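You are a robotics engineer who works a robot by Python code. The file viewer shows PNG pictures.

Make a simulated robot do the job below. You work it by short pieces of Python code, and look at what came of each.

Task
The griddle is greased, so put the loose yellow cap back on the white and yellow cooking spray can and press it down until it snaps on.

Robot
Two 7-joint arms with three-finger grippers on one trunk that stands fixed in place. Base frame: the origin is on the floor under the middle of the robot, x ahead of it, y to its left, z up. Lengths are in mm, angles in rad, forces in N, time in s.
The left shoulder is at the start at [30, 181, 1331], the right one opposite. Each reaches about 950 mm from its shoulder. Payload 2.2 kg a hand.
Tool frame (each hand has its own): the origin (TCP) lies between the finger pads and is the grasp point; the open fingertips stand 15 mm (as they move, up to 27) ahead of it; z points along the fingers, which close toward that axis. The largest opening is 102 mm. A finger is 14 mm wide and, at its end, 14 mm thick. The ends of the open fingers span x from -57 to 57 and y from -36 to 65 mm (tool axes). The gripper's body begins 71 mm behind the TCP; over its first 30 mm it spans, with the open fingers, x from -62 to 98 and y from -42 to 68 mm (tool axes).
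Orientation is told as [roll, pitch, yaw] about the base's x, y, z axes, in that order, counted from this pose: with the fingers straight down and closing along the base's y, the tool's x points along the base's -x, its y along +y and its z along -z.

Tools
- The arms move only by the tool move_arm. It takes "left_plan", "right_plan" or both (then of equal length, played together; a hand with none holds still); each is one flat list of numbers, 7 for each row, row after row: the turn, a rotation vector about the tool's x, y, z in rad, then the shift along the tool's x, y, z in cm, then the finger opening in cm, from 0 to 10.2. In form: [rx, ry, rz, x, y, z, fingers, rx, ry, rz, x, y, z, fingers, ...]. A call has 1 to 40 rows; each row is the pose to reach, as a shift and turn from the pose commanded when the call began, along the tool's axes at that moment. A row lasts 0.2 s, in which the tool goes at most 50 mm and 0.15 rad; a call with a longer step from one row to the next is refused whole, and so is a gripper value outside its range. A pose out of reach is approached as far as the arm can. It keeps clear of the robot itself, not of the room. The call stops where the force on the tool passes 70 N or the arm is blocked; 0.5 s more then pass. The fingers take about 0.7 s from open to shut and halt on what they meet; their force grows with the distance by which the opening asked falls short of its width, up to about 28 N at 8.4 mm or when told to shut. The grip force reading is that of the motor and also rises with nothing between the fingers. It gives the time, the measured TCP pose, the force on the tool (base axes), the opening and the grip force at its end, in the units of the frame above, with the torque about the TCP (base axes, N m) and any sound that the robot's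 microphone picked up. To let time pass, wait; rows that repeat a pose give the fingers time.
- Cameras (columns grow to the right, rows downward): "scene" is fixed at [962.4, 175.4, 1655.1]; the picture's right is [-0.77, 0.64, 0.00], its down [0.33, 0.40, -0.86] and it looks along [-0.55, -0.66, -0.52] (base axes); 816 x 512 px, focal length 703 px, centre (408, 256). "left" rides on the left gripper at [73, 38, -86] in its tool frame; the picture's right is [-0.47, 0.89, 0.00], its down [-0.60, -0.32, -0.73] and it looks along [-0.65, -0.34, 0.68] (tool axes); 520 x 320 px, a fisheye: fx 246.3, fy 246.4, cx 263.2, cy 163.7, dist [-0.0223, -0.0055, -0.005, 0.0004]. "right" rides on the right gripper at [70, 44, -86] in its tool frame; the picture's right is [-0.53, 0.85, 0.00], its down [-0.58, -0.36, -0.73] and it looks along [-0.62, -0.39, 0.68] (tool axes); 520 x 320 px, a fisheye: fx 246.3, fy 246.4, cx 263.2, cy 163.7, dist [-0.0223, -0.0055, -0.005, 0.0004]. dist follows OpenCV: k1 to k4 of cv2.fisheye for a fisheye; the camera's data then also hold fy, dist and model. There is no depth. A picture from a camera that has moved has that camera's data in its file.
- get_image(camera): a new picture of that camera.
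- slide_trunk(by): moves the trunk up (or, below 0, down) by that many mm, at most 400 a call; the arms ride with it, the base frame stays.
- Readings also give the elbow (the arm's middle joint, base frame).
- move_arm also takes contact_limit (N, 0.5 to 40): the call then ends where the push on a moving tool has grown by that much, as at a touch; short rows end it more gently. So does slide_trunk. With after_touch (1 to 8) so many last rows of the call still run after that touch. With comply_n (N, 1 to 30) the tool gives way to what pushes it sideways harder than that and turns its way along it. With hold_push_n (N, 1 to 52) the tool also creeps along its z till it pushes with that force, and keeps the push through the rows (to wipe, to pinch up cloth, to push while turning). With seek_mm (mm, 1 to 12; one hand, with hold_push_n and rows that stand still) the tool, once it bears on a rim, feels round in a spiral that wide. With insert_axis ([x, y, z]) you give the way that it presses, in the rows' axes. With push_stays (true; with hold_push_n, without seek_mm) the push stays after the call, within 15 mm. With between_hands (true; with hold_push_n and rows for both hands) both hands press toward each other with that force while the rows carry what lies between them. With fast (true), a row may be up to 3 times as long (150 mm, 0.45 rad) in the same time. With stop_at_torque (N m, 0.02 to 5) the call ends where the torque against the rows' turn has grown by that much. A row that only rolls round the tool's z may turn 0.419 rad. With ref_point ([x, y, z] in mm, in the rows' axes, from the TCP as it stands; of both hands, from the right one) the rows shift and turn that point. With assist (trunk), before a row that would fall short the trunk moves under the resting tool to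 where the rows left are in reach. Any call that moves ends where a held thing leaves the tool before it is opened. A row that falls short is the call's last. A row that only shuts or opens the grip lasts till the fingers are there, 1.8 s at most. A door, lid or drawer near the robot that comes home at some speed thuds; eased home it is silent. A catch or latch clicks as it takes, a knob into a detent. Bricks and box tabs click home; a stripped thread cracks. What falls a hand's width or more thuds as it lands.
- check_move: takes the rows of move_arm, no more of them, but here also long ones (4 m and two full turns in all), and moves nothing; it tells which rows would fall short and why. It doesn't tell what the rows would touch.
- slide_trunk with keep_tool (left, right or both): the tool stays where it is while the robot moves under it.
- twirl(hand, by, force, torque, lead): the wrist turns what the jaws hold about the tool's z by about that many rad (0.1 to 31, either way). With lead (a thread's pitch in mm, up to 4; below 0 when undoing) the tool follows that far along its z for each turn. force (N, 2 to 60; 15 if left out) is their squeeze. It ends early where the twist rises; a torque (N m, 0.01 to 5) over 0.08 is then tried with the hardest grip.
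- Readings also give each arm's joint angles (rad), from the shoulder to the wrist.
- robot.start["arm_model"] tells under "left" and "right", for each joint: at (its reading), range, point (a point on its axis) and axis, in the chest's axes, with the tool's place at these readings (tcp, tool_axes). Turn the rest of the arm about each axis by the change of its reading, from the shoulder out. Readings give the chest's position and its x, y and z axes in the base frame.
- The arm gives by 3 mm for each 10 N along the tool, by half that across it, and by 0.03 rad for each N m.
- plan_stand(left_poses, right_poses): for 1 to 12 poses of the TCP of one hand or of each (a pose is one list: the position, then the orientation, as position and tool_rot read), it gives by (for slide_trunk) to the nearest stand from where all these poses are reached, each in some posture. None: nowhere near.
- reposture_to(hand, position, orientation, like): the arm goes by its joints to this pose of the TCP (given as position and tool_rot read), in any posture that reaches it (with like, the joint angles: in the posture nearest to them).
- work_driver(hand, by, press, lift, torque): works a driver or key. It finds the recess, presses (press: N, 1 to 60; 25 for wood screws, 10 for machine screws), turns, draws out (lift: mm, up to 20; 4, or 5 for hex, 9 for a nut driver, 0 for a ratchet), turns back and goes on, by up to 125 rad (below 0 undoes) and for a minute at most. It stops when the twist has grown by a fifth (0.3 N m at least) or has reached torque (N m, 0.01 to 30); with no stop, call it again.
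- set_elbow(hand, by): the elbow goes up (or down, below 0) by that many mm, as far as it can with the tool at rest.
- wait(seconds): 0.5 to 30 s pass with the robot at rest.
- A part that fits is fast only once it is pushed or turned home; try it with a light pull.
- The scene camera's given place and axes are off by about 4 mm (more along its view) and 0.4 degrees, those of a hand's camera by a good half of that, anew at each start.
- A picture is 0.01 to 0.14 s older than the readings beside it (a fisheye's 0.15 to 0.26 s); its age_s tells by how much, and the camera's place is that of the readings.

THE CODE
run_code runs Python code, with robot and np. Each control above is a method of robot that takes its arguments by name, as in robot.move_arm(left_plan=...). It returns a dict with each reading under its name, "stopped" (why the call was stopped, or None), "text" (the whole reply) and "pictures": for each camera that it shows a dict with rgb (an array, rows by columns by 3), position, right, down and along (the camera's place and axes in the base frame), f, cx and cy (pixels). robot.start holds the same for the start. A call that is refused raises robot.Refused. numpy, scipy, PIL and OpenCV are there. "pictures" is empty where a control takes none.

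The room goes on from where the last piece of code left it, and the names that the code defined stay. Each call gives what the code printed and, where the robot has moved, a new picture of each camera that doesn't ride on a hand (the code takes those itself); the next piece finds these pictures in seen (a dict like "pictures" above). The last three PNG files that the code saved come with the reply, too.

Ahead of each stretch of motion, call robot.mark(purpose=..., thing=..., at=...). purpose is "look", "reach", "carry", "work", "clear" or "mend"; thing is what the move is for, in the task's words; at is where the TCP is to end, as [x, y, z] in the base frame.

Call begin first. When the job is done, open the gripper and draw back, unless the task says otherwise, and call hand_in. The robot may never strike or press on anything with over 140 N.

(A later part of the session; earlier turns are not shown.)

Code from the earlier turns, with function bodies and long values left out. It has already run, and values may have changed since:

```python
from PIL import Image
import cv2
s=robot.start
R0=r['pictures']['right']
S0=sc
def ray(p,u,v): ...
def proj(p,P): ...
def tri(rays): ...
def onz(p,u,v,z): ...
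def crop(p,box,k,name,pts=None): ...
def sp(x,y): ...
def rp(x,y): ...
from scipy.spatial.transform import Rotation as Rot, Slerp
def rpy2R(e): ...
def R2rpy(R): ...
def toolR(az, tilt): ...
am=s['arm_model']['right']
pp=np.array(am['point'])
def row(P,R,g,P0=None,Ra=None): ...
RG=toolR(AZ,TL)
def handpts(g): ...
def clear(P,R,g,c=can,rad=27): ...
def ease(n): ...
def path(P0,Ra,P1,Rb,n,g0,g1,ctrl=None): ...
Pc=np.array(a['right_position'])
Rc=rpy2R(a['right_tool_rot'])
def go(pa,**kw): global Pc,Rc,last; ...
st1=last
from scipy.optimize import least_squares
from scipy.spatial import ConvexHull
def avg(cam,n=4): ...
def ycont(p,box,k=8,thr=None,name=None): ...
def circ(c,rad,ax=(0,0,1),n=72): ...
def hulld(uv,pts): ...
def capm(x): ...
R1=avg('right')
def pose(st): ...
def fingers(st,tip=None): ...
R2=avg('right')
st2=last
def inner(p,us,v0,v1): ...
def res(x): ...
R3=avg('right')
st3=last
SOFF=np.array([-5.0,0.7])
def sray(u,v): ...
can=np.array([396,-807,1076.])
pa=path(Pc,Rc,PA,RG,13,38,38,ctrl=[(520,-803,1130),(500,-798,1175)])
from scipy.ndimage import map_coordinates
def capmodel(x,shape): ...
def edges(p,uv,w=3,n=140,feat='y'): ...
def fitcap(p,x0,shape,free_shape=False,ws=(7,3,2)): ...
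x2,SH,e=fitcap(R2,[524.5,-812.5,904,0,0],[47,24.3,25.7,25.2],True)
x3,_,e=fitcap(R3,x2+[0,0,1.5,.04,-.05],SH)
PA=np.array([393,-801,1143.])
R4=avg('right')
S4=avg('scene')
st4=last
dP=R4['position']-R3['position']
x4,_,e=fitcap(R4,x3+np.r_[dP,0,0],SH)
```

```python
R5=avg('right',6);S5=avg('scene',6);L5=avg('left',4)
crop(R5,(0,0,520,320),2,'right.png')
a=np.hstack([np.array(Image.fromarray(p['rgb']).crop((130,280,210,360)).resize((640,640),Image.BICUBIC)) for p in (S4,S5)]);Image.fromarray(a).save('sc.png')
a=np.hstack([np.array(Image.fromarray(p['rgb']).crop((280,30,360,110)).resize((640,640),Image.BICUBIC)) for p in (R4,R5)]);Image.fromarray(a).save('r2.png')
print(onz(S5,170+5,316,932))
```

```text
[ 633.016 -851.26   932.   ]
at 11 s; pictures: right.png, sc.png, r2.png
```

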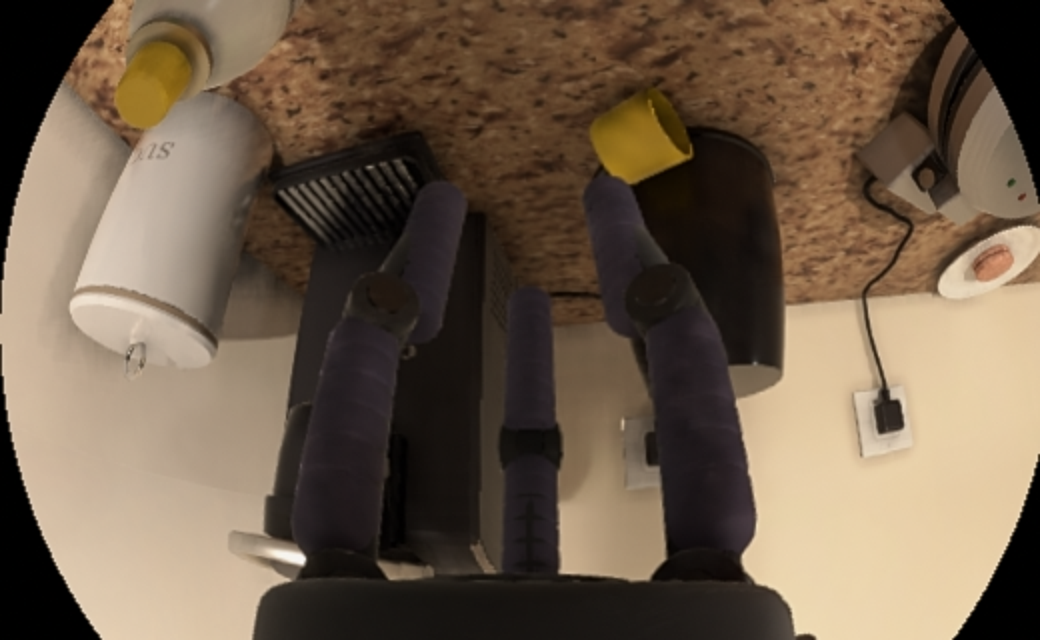

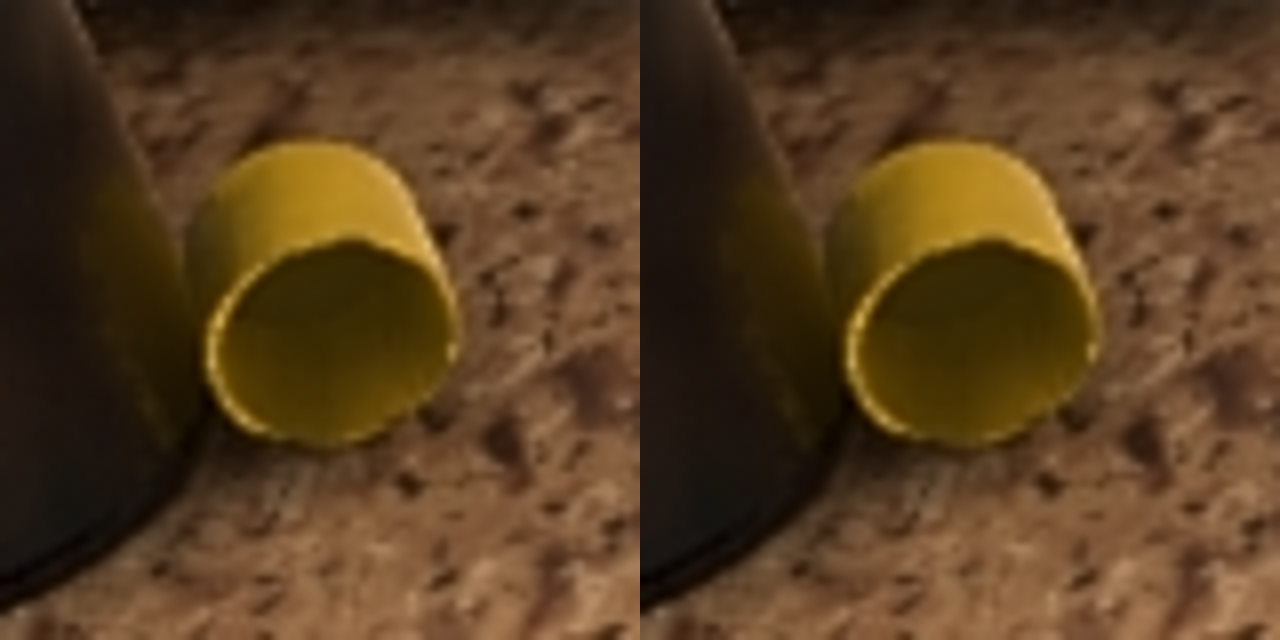

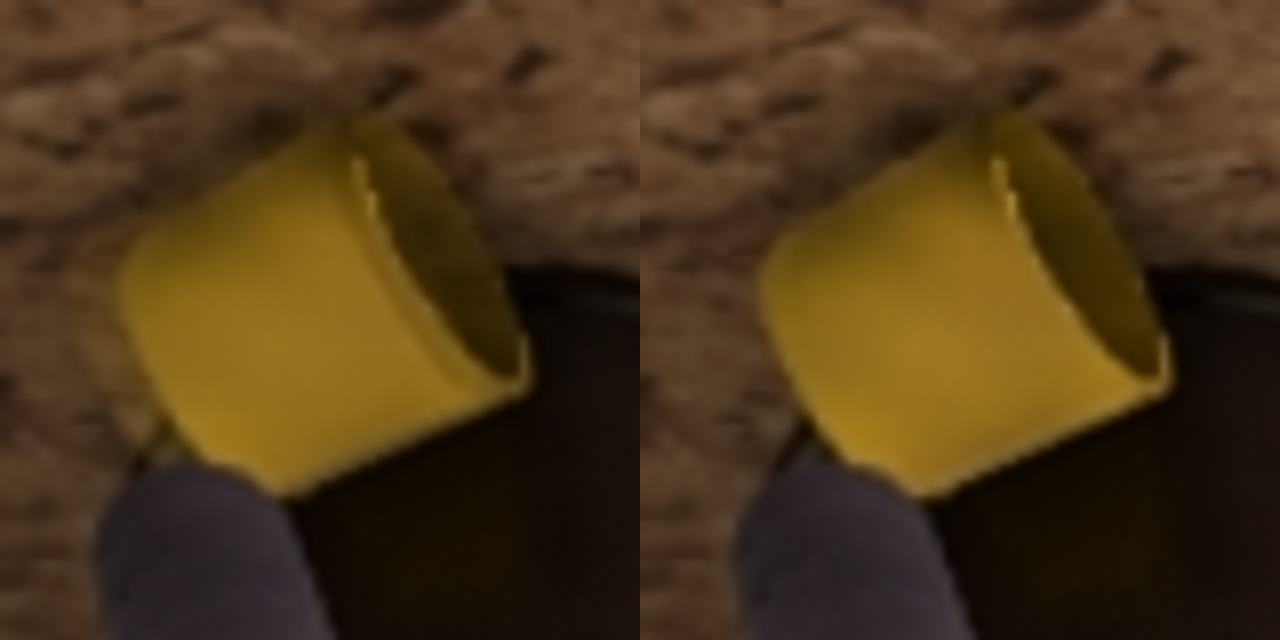

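```python
ZC=906.5
def lying(v):
    # v: mid x,y,z, azimuth of mouth direction, pitch
    a=np.array([np.cos(v[3])*np.cos(v[4]),np.sin(v[3])*np.cos(v[4]),np.sin(v[4])]);h,rt,rb,rs=SH
    c=np.array(v[:3])
    return np.r_[circ(c+a*h/2,rb,a),circ(c-a*h/2,rt,a),circ(c-a*(h/2-2),rs,a)]
v=np.array([633,-851,932,np.radians(60),0.0])
eR=ycont(R5,(280,30,360,110));eR=eR[~((eR[:,0]<317)&(eR[:,1]>83))];eS=ycont(S5,(140,285,200,345))
f=least_squares(lambda v:np.r_[hulld(proj(R5,lying(v)),eR),hulld(proj(S5,lying(v))+SOFF,eS),v[4]*30],v,loss='soft_l1',f_scale=.5,x_scale='jac');v=f.x;print(v)
for it in range(2):
    eR,_=edges(R5,proj(R5,lying(v)),2.5);eR=eR[~((eR[:,0]<317)&(eR[:,1]>83))];eS,_=edges(S5,proj(S5,lying(v))+SOFF,2)
    f=least_squares(lambda v:np.r_[hulld(proj(R5,lying(v)),eR),hulld(proj(S5,lying(v))+SOFF,eS)],v,loss='soft_l1',f_scale=.5,x_scale='jac');v=f.x;print(v,np.degrees(v[3:]),np.std(f.fun))
f=least_squares(lambda v:hulld(proj(R5,lying(v)),eR),v,loss='soft_l1',f_scale=.5,x_scale='jac');print('hand only',f.x,np.degrees(f.x[3:]))
VL=v
def vessel(w): return np.r_[circ([w[0],w[1],ZC+3],w[2]),circ([w[0],w[1],ZC+w[4]],w[3])]
pS=np.array([(158,326),(145,295),(132,265),(121,244),(92,238),(62,250),(56,265),(57,310),(60,345),(80,361),(110,362),(140,351)],float)
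pR=np.array([(690,127),(730,132),(762,152),(775,190),(783,280),(783,365),(750,396)],float)/2-.25
pR1=np.array([(570,300),(590,270),(630,253),(585,400),(605,470),(625,520)],float)/2-.25
pR0=np.array([(334,365),(375,349),(425,360),(446,390),(430,440),(407,500),(370,511),(329,488),(330,430)],float)/2-.25
f=least_squares(lambda w:np.r_[hulld(proj(S5,vessel(w))+SOFF,pS),hulld(proj(R5,vessel(w)),pR),hulld(proj(R1,vessel(w)),pR1),hulld(proj(R0,vessel(w)),pR0)],[720,-895,75,48,165]);W=f.x;print(W,f.fun.round(1))
crop(R5,(270,20,420,210),5,'right.png',np.r_[proj(R5,lying(v)),proj(R5,vessel(W))])
crop(S5,(40,225,210,375),6,'sc.png',np.r_[proj(S5,lying(v)),proj(S5,vessel(W))]+SOFF)
d=np.abs(S5['rgb'].astype(int)-S0['rgb']).sum(2);Image.fromarray(np.clip(d*3,0,255).astype(np.uint8)[80:,:400]).resize((800,864)).save('d.png')
```

```text
[ 632.829 -856.73   931.43     1.361    0.025]
[ 632.396 -855.672  932.11     1.354    0.031] [77.564  1.776] 0.6258904621086455
[ 632.194 -855.436  932.311    1.343    0.031] [76.922  1.791] 0.6358952172118462
hand only [ 629.749 -854.014  935.457    1.366    0.035] [78.285  1.986]
[ 724.468 -898.276   80.452   49.337  167.489] [-1.   0.1  1.7  1.2  0.9  0.   0.   1.5  0.4 -2.5 -1.2 -0.7 -0.9 -0.8
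 -0.6  0.9  2.1 -0.5 -0.2 -0.9  2.   1.5  2.2  0.8 -3.  -0.9 -0.7  1.2
  0.2 -0.1 -1.  -1.4 -2.  -1.3]
at 11 s; pictures: right.png, sc.png, d.png
```

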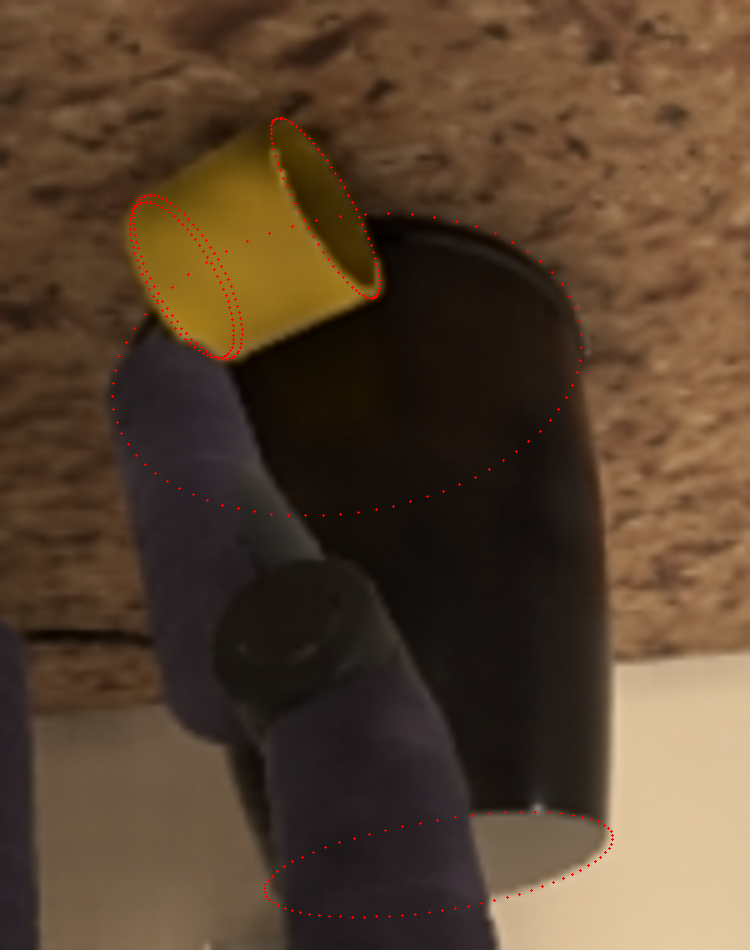

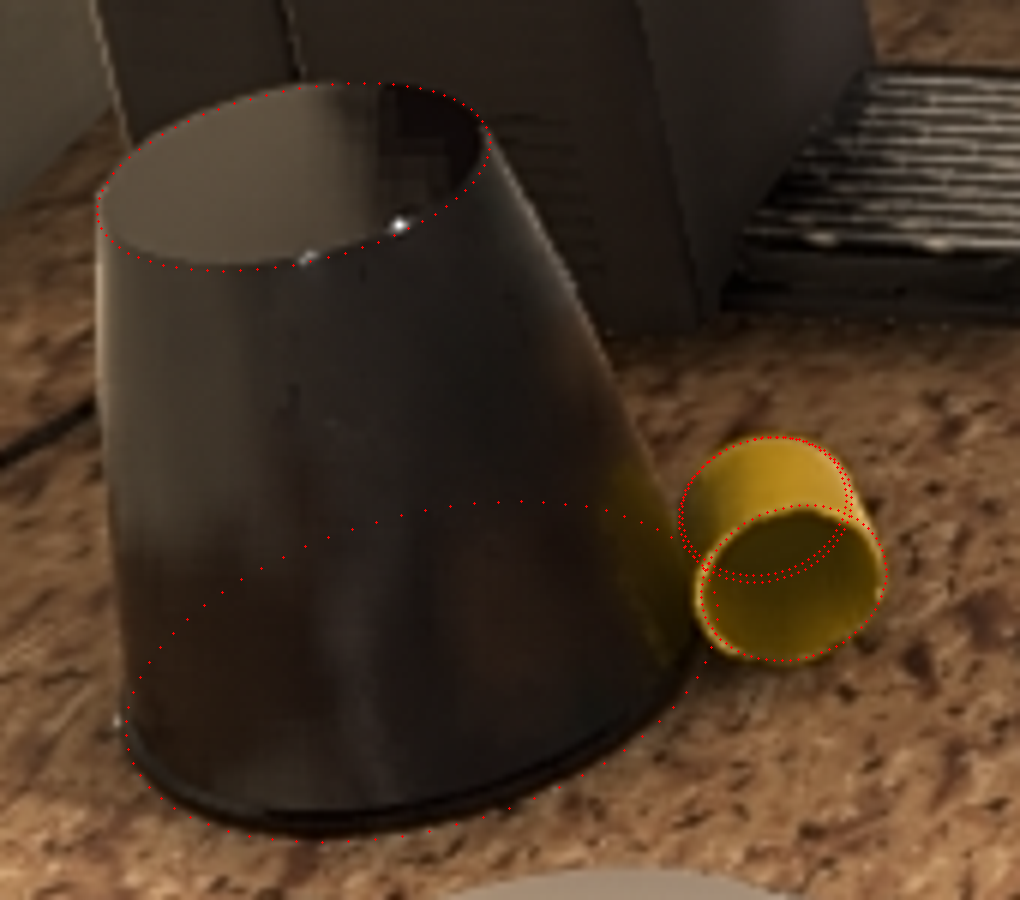

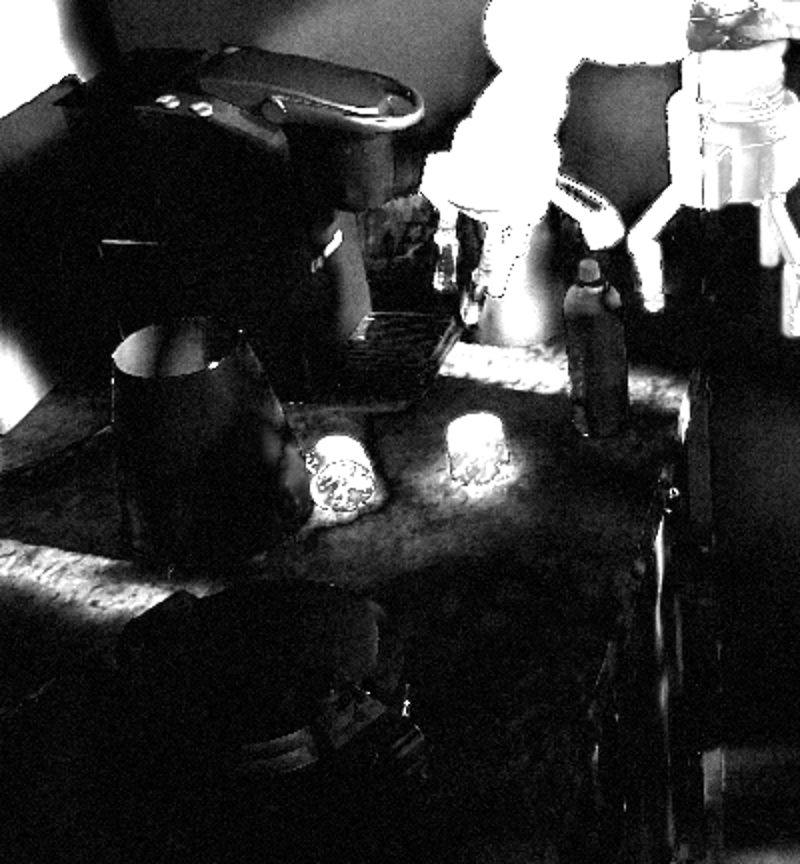

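```python
noz,e=tri([ray(R5,141/2-.25,103/2-.25),ray(R0,*rp(172,675)),sray(*sp(566,128))]);print(noz,e)
def canm(c):
    return np.vstack([circ([c[0],c[1],z],r_) for z,r_ in ((ZC+2,25.5),(1032,25.5),(1042,24.5),(1061,12.5),(1064,12.5),(1079,7.5))])
can=np.array([398.5,-806,1080.])
def boxpts():
    e=np.array([np.cos(np.radians(150)),np.sin(np.radians(150)),0]);t=np.array([-e[1],e[0],0]);o=[]
    for r_ in (42,62):
        for u in np.linspace(0,1,9):
            for w_ in(-15,15): o.append(e*r_+t*w_+[0,0,-80-34*u])
            for z in(-80,-114): o.append(e*r_+t*(30*u-15)+[0,0,z])
    return np.r_[np.array(o),circ([0,0,-73],42),circ([0,0,-122],42)]
P,R=pose(st4)
wr=P-R[:,2]*228.5
crop(S5,(195,60,325,250),5,'sc.png',proj(S5,np.r_[boxpts()@R.T+P,circ(wr,38,wr-S5['position']),circ(P+R@[78,49,-95],24,wr-S5['position'])])+SOFF)
P,R=pose(s);wr=P-R[:,2]*228.5
crop(S0,(300,10,460,260),4,'sc2.png',proj(S0,np.r_[boxpts()@R.T+P,circ(wr,38,wr-S5['position']),circ(P+R@[78,49,-95],24,wr-S5['position'])])+SOFF)
crop(R5,(40,0,170,90),6,'a.png',proj(R5,canm(can)));crop(R0,(55,65,185,155),6,'b.png',proj(R0,canm(can)));crop(R1,(0,0,150,270),4,'c.png',proj(R1,canm(can)))
Image.fromarray(np.hstack([np.vstack([np.array(Image.open('a.png')),np.array(Image.open('b.png'))]),np.array(Image.open('c.png'))])).save('right.png')
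import os
for n in 'abc': os.remove(n+'.png')
```

```text
[ 399.995 -799.669 1080.693] [np.float64(2.659692207392682), np.float64(2.318532665041828), np.float64(2.5353007723541623)]
at 11 s; pictures: sc.png, sc2.png, right.png
```

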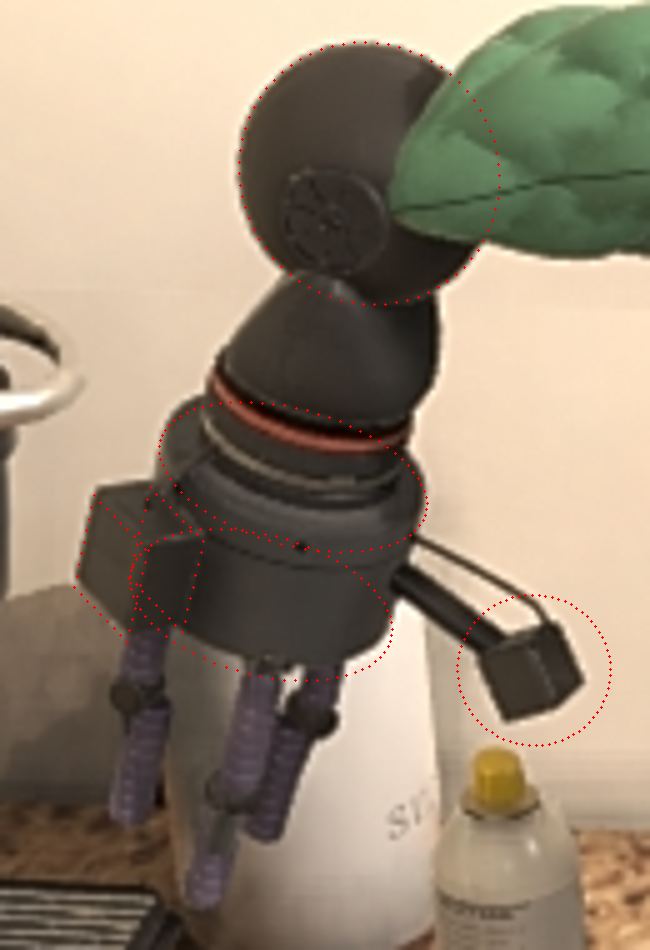

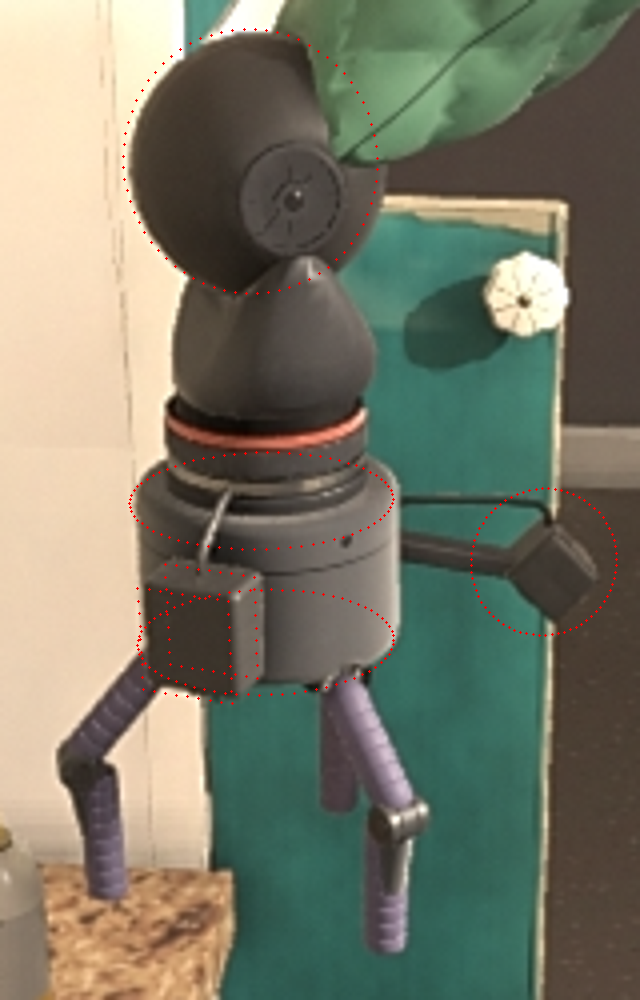

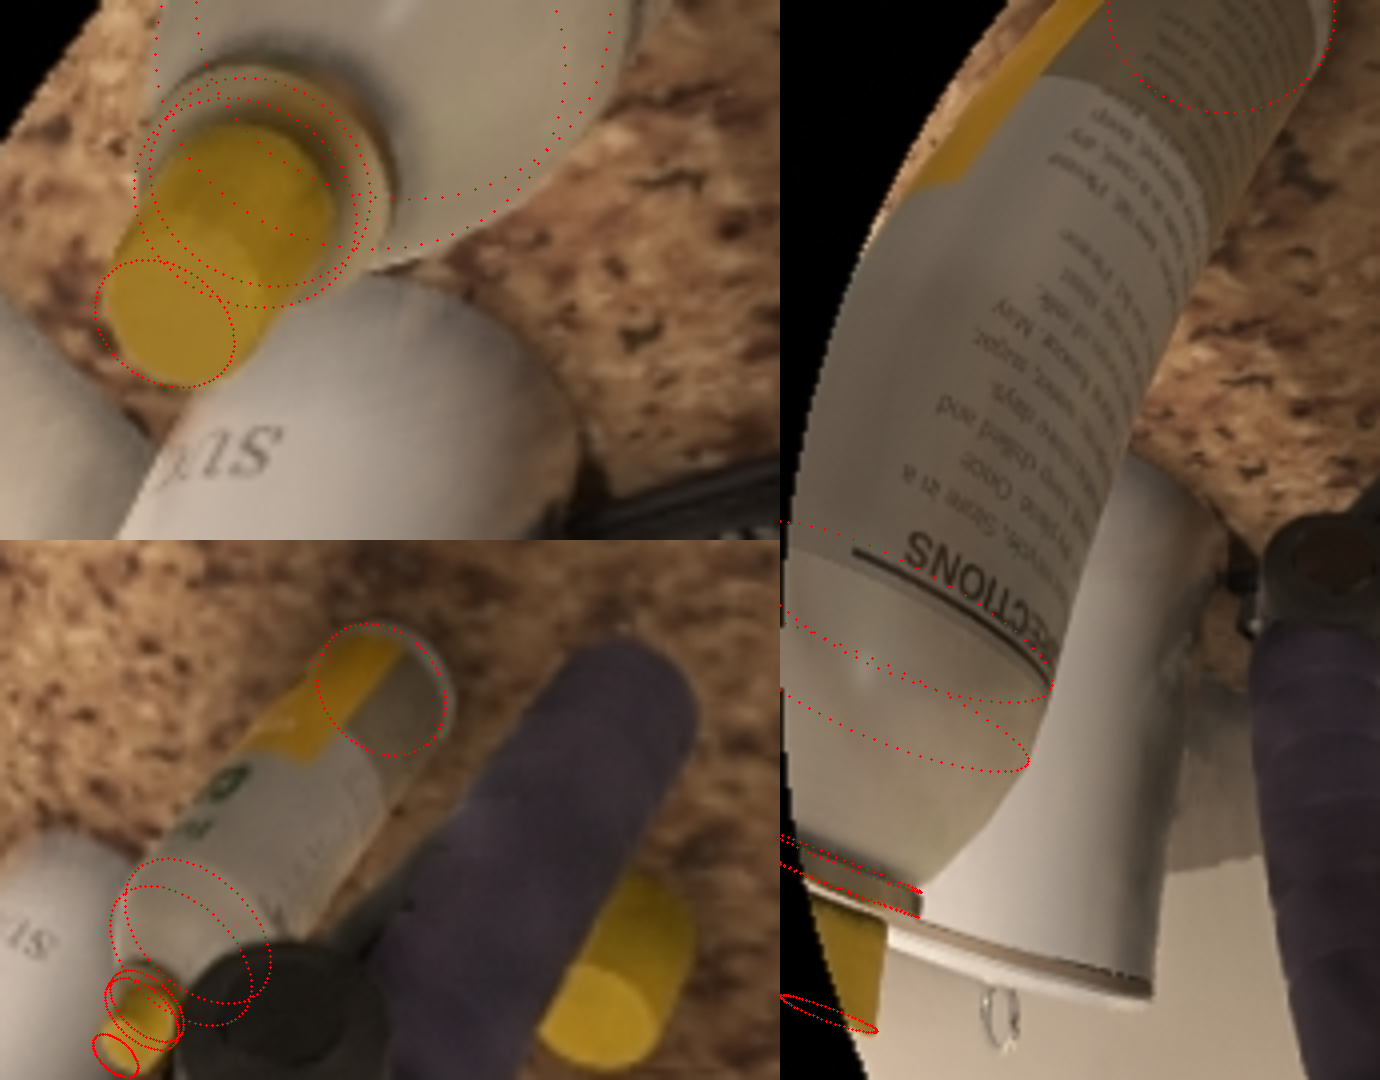

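```python
can=np.array([398.5,-804,1080.])
def TR(az,lean,roll): return toolR(np.radians(az),np.radians(lean))@Rot.from_euler('z',np.radians(roll)).as_matrix()
def tipz(g): return 27-57*(1-np.sqrt(1-((g/2-16)/57)**2))
def handpts(g):
    pts=[];rho=g/2+7;tip=tipz(g)-0.5
    for a in np.radians([90,210,330]):
        e=np.array([np.cos(a),np.sin(a),0])
        for z in np.linspace(tip-45,tip-2,10):
            for q in circ(e*rho+[0,0,z],5,n=12): pts.append((*q,2))
        k=e*(rho+8)+[0,0,tip-42];b=e*31+[0,0,-75]
        for t in np.linspace(0,1,8): pts.append((*(k+(b-k)*t),12 if t==0 else 8))
    for z in np.linspace(-71,-125,6):
        for q in circ([0,0,z],42,n=36): pts.append((*q,0))
    for z in np.linspace(-125,-190,6): pts.append((0,0,z,33))
    pts.append((0,0,-228.5,41));pts.append((77,48,-94,20))
    for q in boxpts(): pts.append((*q,0))
    return np.array(pts)
def clr(P,R,g):
    h=handpts(g);X=h[:,:3]@R.T+P;rr=h[:,3]
    wr=P-R[:,2]*228.5;d=(np.array([29,-180,1400])-wr);d/=np.linalg.norm(d)
    X=np.r_[X,[wr+d*k for k in (40,80,120,160)]];rr=np.r_[rr,[35,38,40,42]]
    dc=np.hypot(np.maximum(np.hypot(*(X-can).T[:2])-26,0),np.maximum(X[:,2]-1080,0))-rr
    kr=np.interp(X[:,2],[ZC,ZC+80,ZC+167],[79,67.5,49.5])
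    dk=np.hypot(np.maximum(np.hypot(X[:,0]-W[0],X[:,1]-W[1])-kr,0),np.maximum(X[:,2]-ZC-168,0))-rr
    return np.array([dc.min(),dk.min(),(X[:,2]-rr-ZC).min()]).round(1)
def fk(q,st):
    T=np.eye(4)
    for i in range(7):
        A=np.eye(4);ax=np.array(am['axis'][i]);A[:3,:3]=Rot.from_rotvec(ax/np.linalg.norm(ax)*(q[i]-am['at'][i])).as_matrix();A[:3,3]=pp[i]-A[:3,:3]@pp[i];T=T@A
    C=np.array(st['chest axes']).T
    return C@(T[:3,:3]@am['tcp']+T[:3,3])+st['chest position'],C@T[:3,:3]@np.array(am['tool_axes']).T
lim=np.array(am['range'])
def ik(P,R,q0,st):
    def rs(q):
        p,r_=fk(q,st);return np.r_[p-P,200*Rot.from_matrix(r_@R.T).as_rotvec(),(q-q0)*3]
    f=least_squares(rs,q0,bounds=(lim[:,0],lim[:,1]));return f.x,np.linalg.norm(f.fun[:6])
def pinch(c,az,lean,g,e=17,stip=19):
    R=TR(az,lean,240);t=R[:,2];n=R@[np.cos(np.radians(330)),np.sin(np.radians(330)),0]
    return np.array(c)+n*(e+(g/2+7)/2)+t*(stip-tipz(g)),R,g
CL=np.array([631.,-855,932])
for az in (-31,-33):
  for lean in (78,81,84):
    print(az,lean,clr(*pinch(CL,az,lean,78)),clr(*pinch(CL,az,lean,55)))
Pp,Rp,_=pinch(CL,-33,81,78)
w0=Pc-Rc[:,2]*228.5
Rq=TR(-36,79,240);Pq=Pp+[-45,32,14];w1=Pq-Rq[:,2]*228.5
print(Pp,Pq,w0,w1)
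def trap(n,k=3):
    v=np.minimum(np.minimum(np.arange(1,n+1),np.arange(n,0,-1))/k,1);return np.cumsum(v)/v.sum()
pa=[]
for u in trap(34):
    az=-55+19*u+50*u*(1-u);R=TR(az,20+59*u,240*u);w=w0+(w1-w0)*u+np.array([-40,70,0])*u*(1-u)
    pa.append((w+R[:,2]*228.5,R,36+42*u))
q=np.array(last['right_joint angles']);Rl=Rc
for P,R,g in pa+[(Pp,Rp,78)]:
    q,e=ik(P,R,q,last);print(P.round(),clr(P,R,g),q.round(2),round(e,1),round(Rot.from_matrix(Rl.T@R).magnitude(),3));Rl=R
print(robot.check_move(right_plan=sum([row(*p) for p in pa+[(Pp,Rp,78)]],[]))['text'])
```

```text
-31 78 [ 9.4  4.6 21.3] [ 9.1  4.7 16.4]
-31 81 [ 9.1  9.1 16.8] [ 9.   8.3 11.7]
-31 84 [ 9.  12.4 12.3] [ 9.2 10.2  7. ]
-33 78 [17.   4.5 21.3] [16.9  4.6 16.4]
-33 81 [16.9  9.1 16.8] [17.   8.2 11.7]
-33 84 [16.9 11.  12.3] [17.2  9.2  7. ]
[ 633.636 -856.712  972.001] [ 588.636 -824.712  986.001] [ 459.99  -735.65  1322.455] [ 407.172 -692.87  1029.601]
[ 506. -800. 1106.] [ 45.1 157.9 167.6] [ 0.85  0.86 -0.02  0.68 -0.28  1.   -0.35] 0.0 0.039
[ 508. -800. 1101.] [ 43.6 155.6 162.4] [ 0.85  0.84 -0.    0.71 -0.28  0.95 -0.28] 0.0 0.069
[ 512. -800. 1095.] [ 43.2 152.3 154.6] [ 0.86  0.82  0.03  0.74 -0.27  0.88 -0.18] 0.0 0.105
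[ 516. -800. 1089.] [ 45.1 149.4 147. ] [ 0.86  0.79  0.05  0.78 -0.26  0.82 -0.08] 0.0 0.106
[ 520. -800. 1083.] [ 49.2 146.9 139.5] [ 0.86  0.77  0.07  0.8  -0.25  0.75  0.02] 0.0 0.108
[ 525. -799. 1077.] [ 54.9 142.1 132.4] [ 0.87  0.76  0.1   0.83 -0.23  0.69  0.11] 0.0 0.11
[ 529. -799. 1072.] [ 58.1 135.2 125.7] [ 0.87  0.75  0.12  0.85 -0.21  0.63  0.2 ] 0.0 0.112
[ 533. -798. 1067.] [ 55.7 128.7 119.2] [ 0.87  0.74  0.14  0.86 -0.18  0.57  0.29] 0.0 0.114
[ 538. -797. 1061.] [ 54.5 122.5 113.2] [ 0.88  0.73  0.16  0.88 -0.15  0.51  0.37] 0.0 0.116
[ 542. -796. 1057.] [ 54.3 116.8 107.7] [ 0.88  0.72  0.17  0.89 -0.11  0.46  0.45] 0.0 0.117
[ 546. -795. 1052.] [ 54.3 111.3 102.8] [ 0.88  0.72  0.19  0.91 -0.06  0.41  0.51] 0.0 0.119
[ 551. -794. 1047.] [ 54.  106.2  98.4] [0.89 0.71 0.2  0.92 0.   0.36 0.57] 0.0 0.121
[ 555. -794. 1043.] [ 53.4 101.5  94.7] [0.89 0.71 0.22 0.92 0.09 0.31 0.6 ] 0.0 0.122
[ 558. -793. 1039.] [52.5 97.2 91.7] [0.89 0.71 0.23 0.93 0.19 0.27 0.62] 0.0 0.124
[ 562. -792. 1035.] [51.1 93.4 89.5] [0.9  0.71 0.26 0.92 0.33 0.24 0.6 ] 0.0 0.125
[ 566. -792. 1031.] [49.7 89.9 87.8] [0.9  0.69 0.32 0.89 0.49 0.21 0.57] 0.1 0.127
[ 569. -791. 1028.] [48.4 86.8 86.8] [0.91 0.67 0.4  0.83 0.66 0.2  0.52] 0.1 0.128
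[ 573. -791. 1024.] [48.  84.2 80.2] [0.91 0.65 0.5  0.75 0.82 0.2  0.49] 0.1 0.129
[ 576. -791. 1021.] [42.3 82.  73.9] [0.91 0.63 0.59 0.67 0.95 0.21 0.48] 0.1 0.13
[ 578. -792. 1018.] [38.4 80.1 67.7] [0.92 0.62 0.66 0.59 1.08 0.22 0.49] 0.0 0.131
[ 581. -792. 1015.] [37.  78.6 61.9] [0.92 0.62 0.73 0.52 1.2  0.23 0.5 ] 0.0 0.132
[ 583. -793. 1012.] [36.7 77.5 56.7] [0.93 0.63 0.79 0.45 1.3  0.24 0.53] 0.0 0.133
[ 585. -794. 1009.] [37.6 76.7 52.1] [0.93 0.64 0.83 0.38 1.41 0.25 0.56] 0.0 0.134
[ 587. -796. 1006.] [39.4 76.3 47.9] [0.93 0.65 0.86 0.33 1.5  0.26 0.6 ] 0.0 0.135
[ 589. -798. 1004.] [38.9 76.  44.4] [0.94 0.67 0.89 0.28 1.6  0.27 0.64] 0.0 0.136
[ 590. -800. 1001.] [38.7 75.9 41.8] [0.94 0.69 0.91 0.23 1.69 0.29 0.68] 0.0 0.137
[ 591. -802.  999.] [39.6 75.  40.1] [0.95 0.72 0.92 0.19 1.78 0.3  0.73] 0.0 0.137
[ 591. -805.  996.] [41.7 71.4 39. ] [0.95 0.74 0.93 0.16 1.87 0.32 0.78] 0.0 0.138
[ 591. -808.  994.] [42.2 68.5 38.7] [0.95 0.77 0.93 0.13 1.96 0.34 0.83] 0.0 0.138
[ 591. -812.  992.] [41.  66.2 39.5] [0.96 0.8  0.92 0.1  2.04 0.36 0.89] 0.0 0.138
[ 591. -816.  990.] [39.6 64.9 40.4] [0.96 0.84 0.91 0.08 2.12 0.38 0.94] 0.0 0.139
[ 590. -820.  988.] [38.  64.5 37.4] [0.96 0.87 0.89 0.07 2.2  0.4  1.  ] 0.0 0.139
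[ 589. -823.  987.] [36.8 64.7 34.9] [0.97 0.89 0.88 0.06 2.25 0.41 1.05] 0.0 0.093
[ 589. -825.  986.] [36.1 65.  33.9] [0.97 0.9  0.87 0.06 2.28 0.42 1.07] 0.0 0.046
[ 634. -857.  972.] [16.9  9.1 16.8] [ 0.96  1.49 -0.04  0.27  2.04  0.41  1.31] 0.8 0.063
right hand would fall short: row 28, 29, 30, 31, 32, 33, 34, 35 (row 28: the arm is stretched; short by 5.0 mm and 4.712 rad; another posture of the arm reaches the last pose; with assist the robot looks for a place from which the rows are in reach)
at 11 s; pictures: scene
```

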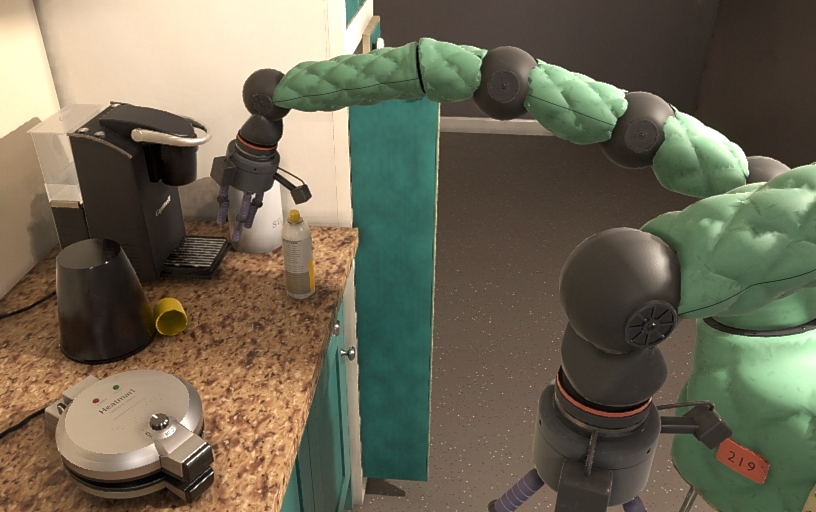

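```python
def rows(pa,P0=None,Ra=None):
    out=[];prev=np.zeros(3)
    for P,R,g in pa:
        rw=row(P,R,g,P0,Ra);v=np.array(rw[:3]);n=np.linalg.norm(v)
        if n>1e-6:
            v2=v*(1-2*np.pi/n)
            if np.linalg.norm(v2-prev)<np.linalg.norm(v-prev): v=v2
        prev=v;out+=[float(x) for x in list(v)+rw[3:]]
    return out
def go(pa,**kw):
    global Pc,Rc,last
    last=robot.move_arm(right_plan=rows(pa),**kw)
    print('\n'.join(x for x in last['text'].split('\n') if not x.startswith('left_') and not x.startswith('chest axes')))
    if last['stopped'] or 'hold_push_n' in kw:
        Pc=np.array(last['right_position']);Rc=rpy2R(last['right_tool_rot'])
    else: Pc,Rc=pa[-1][0].copy(),pa[-1][1].copy()
    print('cmd',Pc.round(1),R2rpy(Rc).round(3))
    return last
def swing(P0,Ra):
    w0=P0-Ra[:,2]*228.5;pa=[]
    for u in trap(33):
        az=-55+19*u+55*u*(1-u);R=TR(az,20+59*u,240*u);w=w0+(w1-w0)*u+np.array([-20,70,30])*u*(1-u)
        pa.append((w+R[:,2]*228.5,R,38+40*u))
    return pa
pa=swing(Pc+[0,0,-90],Rc)
stv=dict(last);stv['chest position']=np.array(last['chest position'])+[0,0,-90]
q=np.array(last['right_joint angles']);Rl=Rc
for i,(P,R,g) in enumerate(pa+[(Pp,Rp,78)]):
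    q,e=ik(P,R,q,stv)
    if i%2 or i>30: print(P.round(),clr(P,R,g),q.round(2),round(e,1),round(Rot.from_matrix(Rl.T@R).magnitude(),3))
    Rl=R
rr=np.array(rows([(P+[0,0,90],R,g) for P,R,g in pa])).reshape(-1,7);print(np.linalg.norm(np.diff(rr[:,:3],axis=0),axis=1).max())
print(robot.check_move(right_plan=rows([(P+[0,0,90],R,g) for P,R,g in pa+[(Pp,Rp,78)]]))['text'])
```

```text
[ 509. -800. 1015.] [ 29.6 138.9  75.8] [ 0.85  0.84 -0.01  0.7  -0.28  0.96 -0.28] 0.0 0.069
[ 519. -799. 1010.] [ 33.1 131.3  67.3] [ 0.85  0.79  0.04  0.77 -0.26  0.83 -0.08] 0.0 0.108
[ 529. -798. 1005.] [ 36.7 123.8  59.6] [ 0.86  0.75  0.08  0.82 -0.22  0.72  0.11] 0.0 0.113
[ 539. -796. 1001.] [ 39.2 111.   53. ] [ 0.86  0.72  0.12  0.86 -0.17  0.61  0.29] 0.0 0.117
[ 549. -794.  998.] [41.3 99.9 48.2] [ 0.86  0.7   0.15  0.89 -0.09  0.51  0.46] 0.0 0.121
[ 558. -792.  995.] [44.6 90.5 45.5] [0.87 0.68 0.18 0.92 0.02 0.41 0.59] 0.0 0.125
[ 567. -790.  992.] [48.  82.7 45.5] [0.87 0.67 0.2  0.94 0.18 0.33 0.68] 0.0 0.128
[ 575. -788.  991.] [51.2 76.6 48.1] [0.88 0.65 0.25 0.94 0.42 0.26 0.69] 0.0 0.131
[ 581. -788.  989.] [49.7 71.9 43.4] [0.89 0.62 0.36 0.87 0.73 0.23 0.65] 0.1 0.134
[ 587. -789.  988.] [44.3 69.1 36.2] [0.89 0.57 0.52 0.76 1.02 0.23 0.63] 0.0 0.137
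[ 591. -791.  987.] [43.3 67.9 30.8] [0.9  0.54 0.66 0.64 1.27 0.24 0.65] 0.0 0.139
[ 594. -794.  987.] [44.8 68.1 27.6] [0.91 0.53 0.77 0.53 1.5  0.26 0.71] 0.0 0.141
[ 595. -799.  986.] [43.8 69.4 27.5] [0.92 0.54 0.85 0.43 1.7  0.28 0.78] 0.0 0.142
[ 595. -806.  986.] [44.  66.1 30.4] [0.92 0.55 0.9  0.35 1.9  0.31 0.87] 0.0 0.143
[ 593. -815.  986.] [40.6 63.3 36.3] [0.93 0.58 0.93 0.29 2.09 0.34 0.97] 0.0 0.144
[ 589. -823.  986.] [37.  64.3 34.3] [0.94 0.61 0.94 0.25 2.24 0.37 1.06] 0.0 0.096
[ 589. -825.  986.] [36.1 65.  33.9] [0.94 0.62 0.95 0.24 2.27 0.38 1.08] 0.0 0.048
[ 634. -857.  972.] [16.9  9.1 16.8] [0.94 1.05 0.4  0.28 2.06 0.39 1.29] 0.2 0.063
0.1811204881742932
every row is in reach
at 11 s; pictures: scene
```

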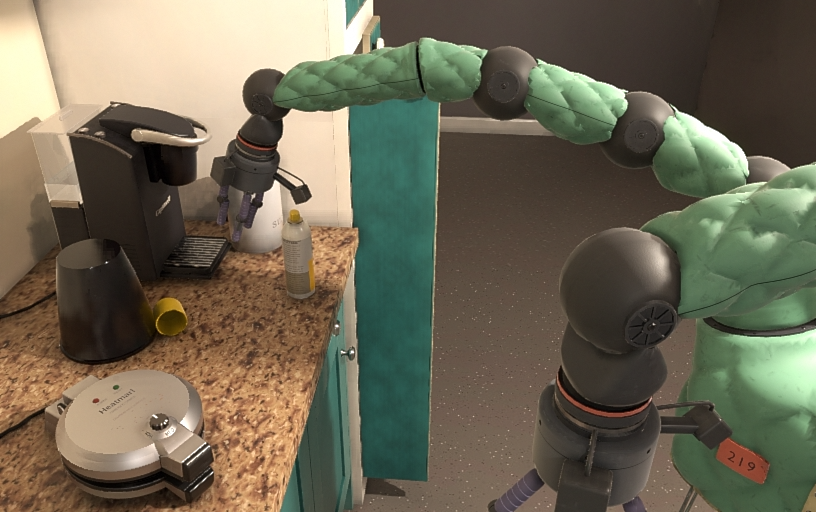

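```python
robot.mark(purpose='mend',thing='yellow cap',at=[float(x) for x in Pp])
a=robot.slide_trunk(by=-90);print(a['right_position'],a['stopped'])
assert a['stopped'] is None
Pc=Pc+[0,0,-90]
pa=swing(Pc,Rc)
try: go(pa)
except robot.Refused as e:
    print('refused',e)
R6=avg('right');S6=avg('scene');st6=last
crop(R6,(0,0,520,320),2,'right.png',np.r_[proj(R6,lying(VL)),proj(R6,vessel(W))])
crop(S6,(120,190,380,370),4,'sc.png',np.r_[proj(S6,lying(VL)),proj(S6,fingers(st6))]+SOFF)
```

```text
[505.6, -800.0, 1017.7] None
clock: 20.9
right_position: [589.7, -826.1, 985.8]
right_tool_rot: [-1.199, 1.02, 1.264]
right_force: [0.8, -0.5, 0.4]
right_ft_torque: [-0.01, -0.02, -0.02]
right_gripper_width: 75.0
right_gripper_force: 0.1
right_joint angles: [0.942, 0.595, 0.932, 0.3, 2.318, 0.4, 1.028]
right_elbow: [204.2, -448.4, 1176.9]
right joints allow a turn about the tool's z of: [2.269, -4.189]
trunk travel left (down, up): [-224.0, 316.0]
chest position: [4.0, -2.9, 1138.9]
cmd [ 588.6 -824.7  986. ] [-1.2    1.016  1.262]
at 21 s; pictures: scene, right.png, sc.png
```

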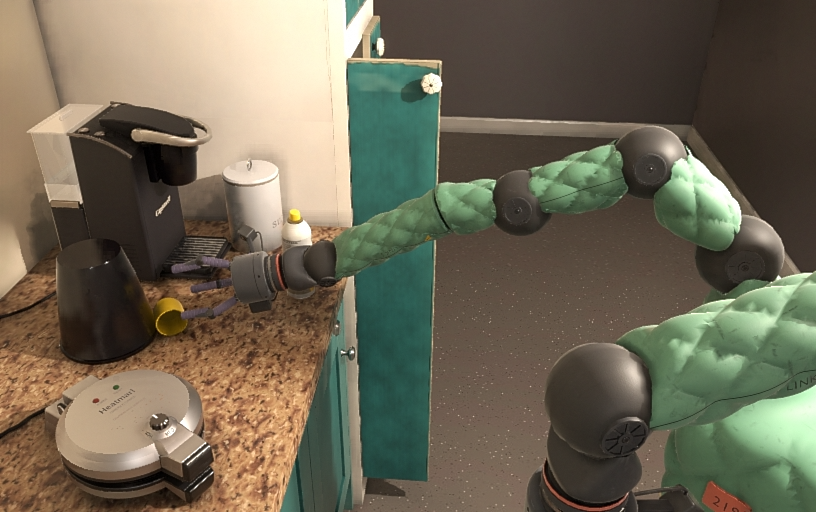

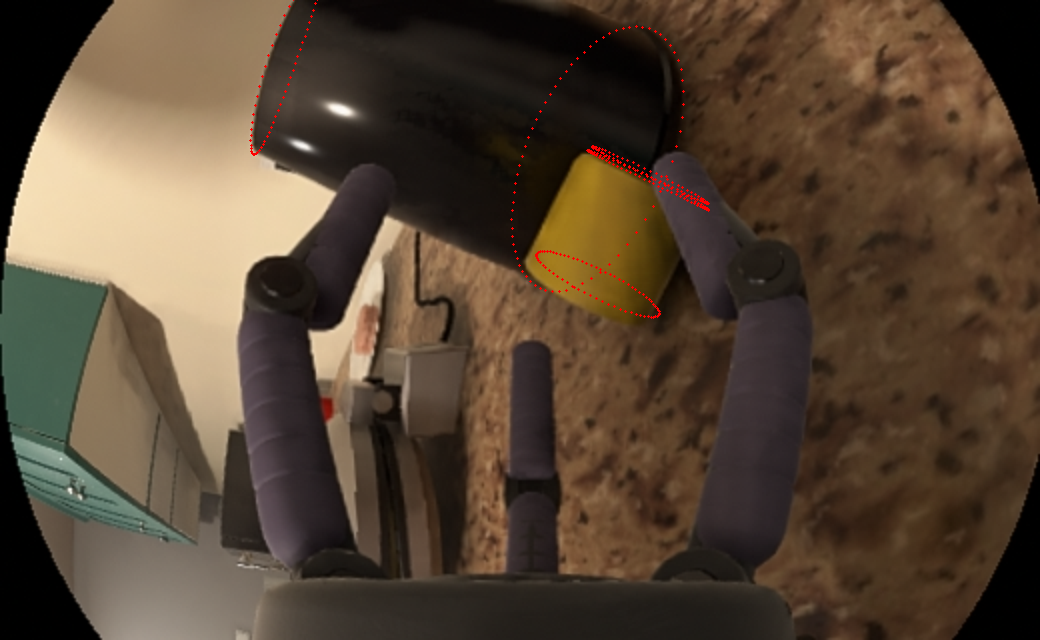

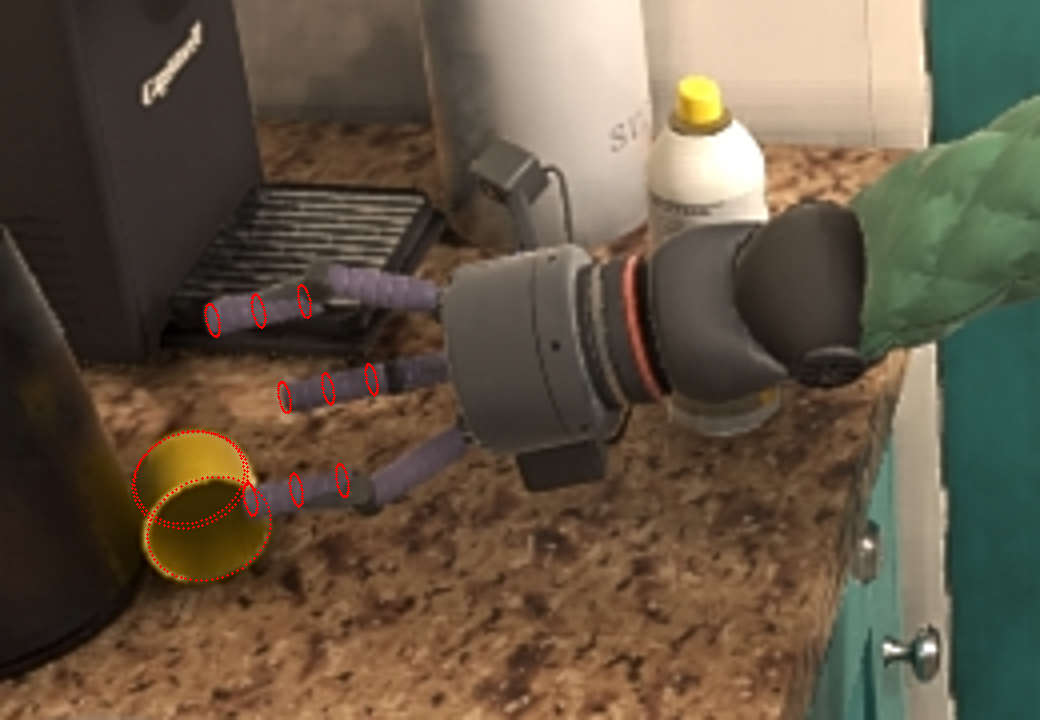

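```python
def fmask(p,st,pts,m=4):
    F=proj(p,fingers(st));ok=np.ones(len(pts),bool)
    for i in (0,2): ok&=hulld(F[i*108:(i+1)*108],pts)>m
    return ok
def fitly(p,st,v,ws=(8,4,2)):
    for w in ws:
        e,_=edges(p,proj(p,lying(v)),w);e=e[fmask(p,st,e)]
        f=least_squares(lambda v:np.r_[hulld(proj(p,lying(v)),e)],v,loss='soft_l1',f_scale=.4,x_scale='jac');v=f.x
    return v,e,np.std(f.fun)
v6,e6,sd=fitly(R6,st6,VL+[-1,3,2,0,0]);print(v6,np.degrees(v6[3:]),sd)
f=least_squares(lambda v:np.r_[hulld(proj(R6,lying(v)),e6),hulld(proj(R5,lying(v)),eR),hulld(proj(S5,lying(v))+SOFF,eS)],v6,loss='soft_l1',f_scale=.5,x_scale='jac');print(f.x,np.degrees(f.x[3:]))
crop(R6,(230,50,380,200),6,'right.png',proj(R6,lying(v6)))
for p,st in ((R0,s),(R1,st1),(R2,st2),(R3,st3),(R5,st4),(R6,st6)):
    P,R=pose(st);print(R.T@(p['position']-P),R.T@p['along'],R.T@p['right'])
```

```text
[ 632.326 -852.354  935.923    1.283    0.004] [73.529  0.25 ] 0.3960254593847031
[ 632.01  -852.516  935.309    1.278   -0.012] [73.215 -0.687]
[ 68.657  44.347 -83.919] [-0.62  -0.388  0.682] [-0.531  0.847 -0.001]
[ 69.383  43.244 -84.666] [-0.617 -0.392  0.682] [-0.535  0.845  0.   ]
[ 68.672  45.802 -83.916] [-0.618 -0.391  0.682] [-0.535  0.845 -0.001]
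[ 69.255  43.397 -83.569] [-0.619 -0.39   0.682] [-0.535  0.845 -0.002]
[ 67.741  43.491 -83.605] [-0.618 -0.389  0.683] [-0.533  0.846 -0.002]
[ 68.974  45.003 -86.1  ] [-0.617 -0.389  0.684] [-0.534  0.846 -0.   ]
at 21 s; pictures: right.png
```

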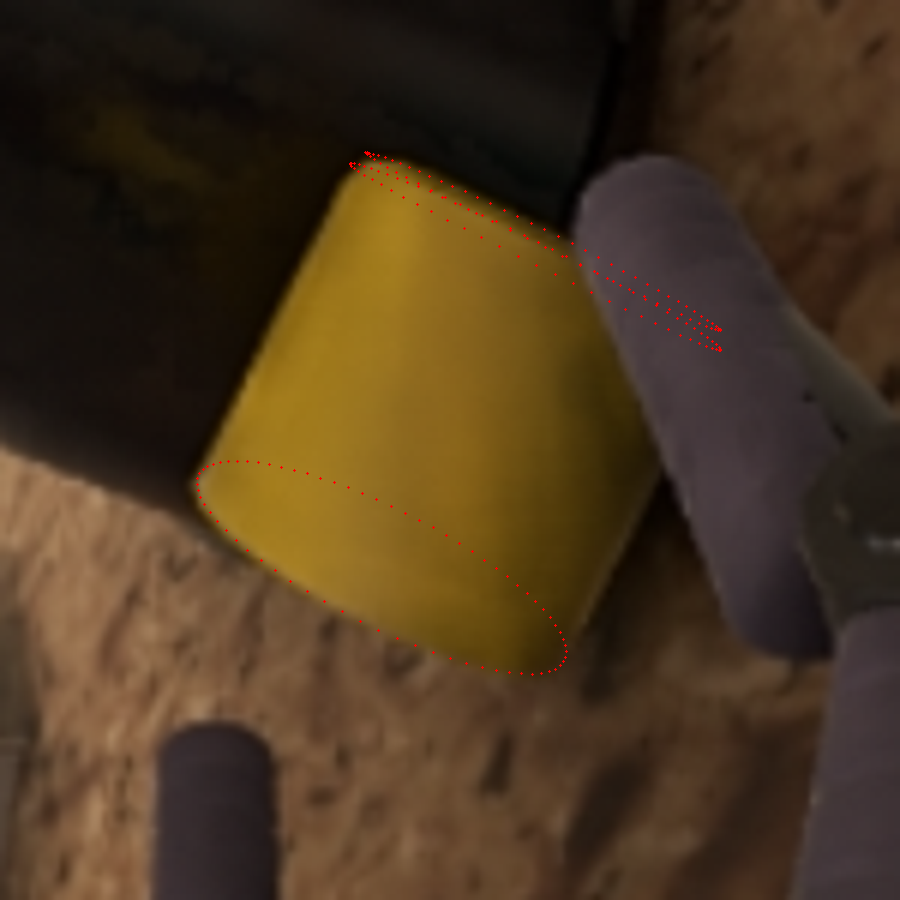

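```python
ZC=908.
CL=np.array([632.,-852.5,934])
Pp,Rp,_=pinch(CL,-32,81,80,e=16.5,stip=19)
print(clr(Pp,Rp,80))
OFF=np.array([-0.7,0.7,0])
go(path(Pc,Rc,Pp+OFF,Rp,7,80,80),contact_limit=5)
R7=avg('right');S7=avg('scene');st7=last
CT=np.array([69.2,43.6,-84.7]);AT=np.array([[-0.534,0.8455,-0.001],[0,0,0],[-0.618,-0.390,0.6825]]);AT[2]/=np.linalg.norm(AT[2]);AT[0]-=AT[2]*(AT[0]@AT[2]);AT[0]/=np.linalg.norm(AT[0]);AT[1]=np.cross(AT[2],AT[0])
def campose(p):
    R=np.array([p['right'],p['down'],p['along']]).T@AT;R=Rot.from_matrix(R).as_matrix();return p['position']-R@CT,R
def cst(p,st):
    P,R=campose(p);return {'right_position':P,'right_tool_rot':R2rpy(R),'right_gripper_width':st['right_gripper_width']}
def rel(p,st,v):
    P,R=campose(p);g=st['right_gripper_width'];t=R[:,2];n=R@[.866,-.5,0];w=np.cross(n,t);d=np.array(v[:3])-P
    a=np.array([np.cos(v[3])*np.cos(v[4]),np.sin(v[3])*np.cos(v[4]),np.sin(v[4])])
    print('e',round(-d@n-(g/2+7)/2,1),'stip',round(tipz(g)-d@t,1),'lateral',round(d@w,1),'axis t,n deg',np.degrees(np.arcsin([a@t,a@n])).round(1))
v7,e7,sd=fitly(R7,cst(R7,st7),v6);print(v7,np.degrees(v7[3:]),sd);rel(R7,st7,v7)
crop(R7,(130,40,420,260),4,'right.png',np.r_[proj(R7,lying(v7)),proj(R7,fingers(cst(R7,st7)))])
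crop(S7,(110,190,370,370),4,'sc.png')
```

```text
[15.6  9.5 17.2]
clock: 24.0
right_position: [636.4, -855.3, 974.5]
right_tool_rot: [-1.263, 1.029, 1.28]
right_force: [0.1, 1.0, 0.1]
right_ft_torque: [-0.02, 0.01, 0.02]
right_gripper_width: 77.9
right_gripper_force: 0.0
right_joint angles: [0.941, 1.007, 0.41, 0.323, 2.065, 0.417, 1.278]
right_elbow: [237.8, -479.2, 1128.3]
right joints allow a turn about the tool's z of: [1.92, -4.538]
trunk travel left (down, up): [-224.0, 316.0]
chest position: [4.1, -3.0, 1138.9]
cmd [ 634.3 -853.7  973.9] [-1.264  1.026  1.277]
[ 633.661 -850.594  935.296    1.307    0.021] [74.861  1.195] 0.7839506007500897
e 15.0 stip 19.7 lateral 3.9 axis t,n deg [-16.8  -1.3]
at 24 s; pictures: scene, right.png, sc.png
```

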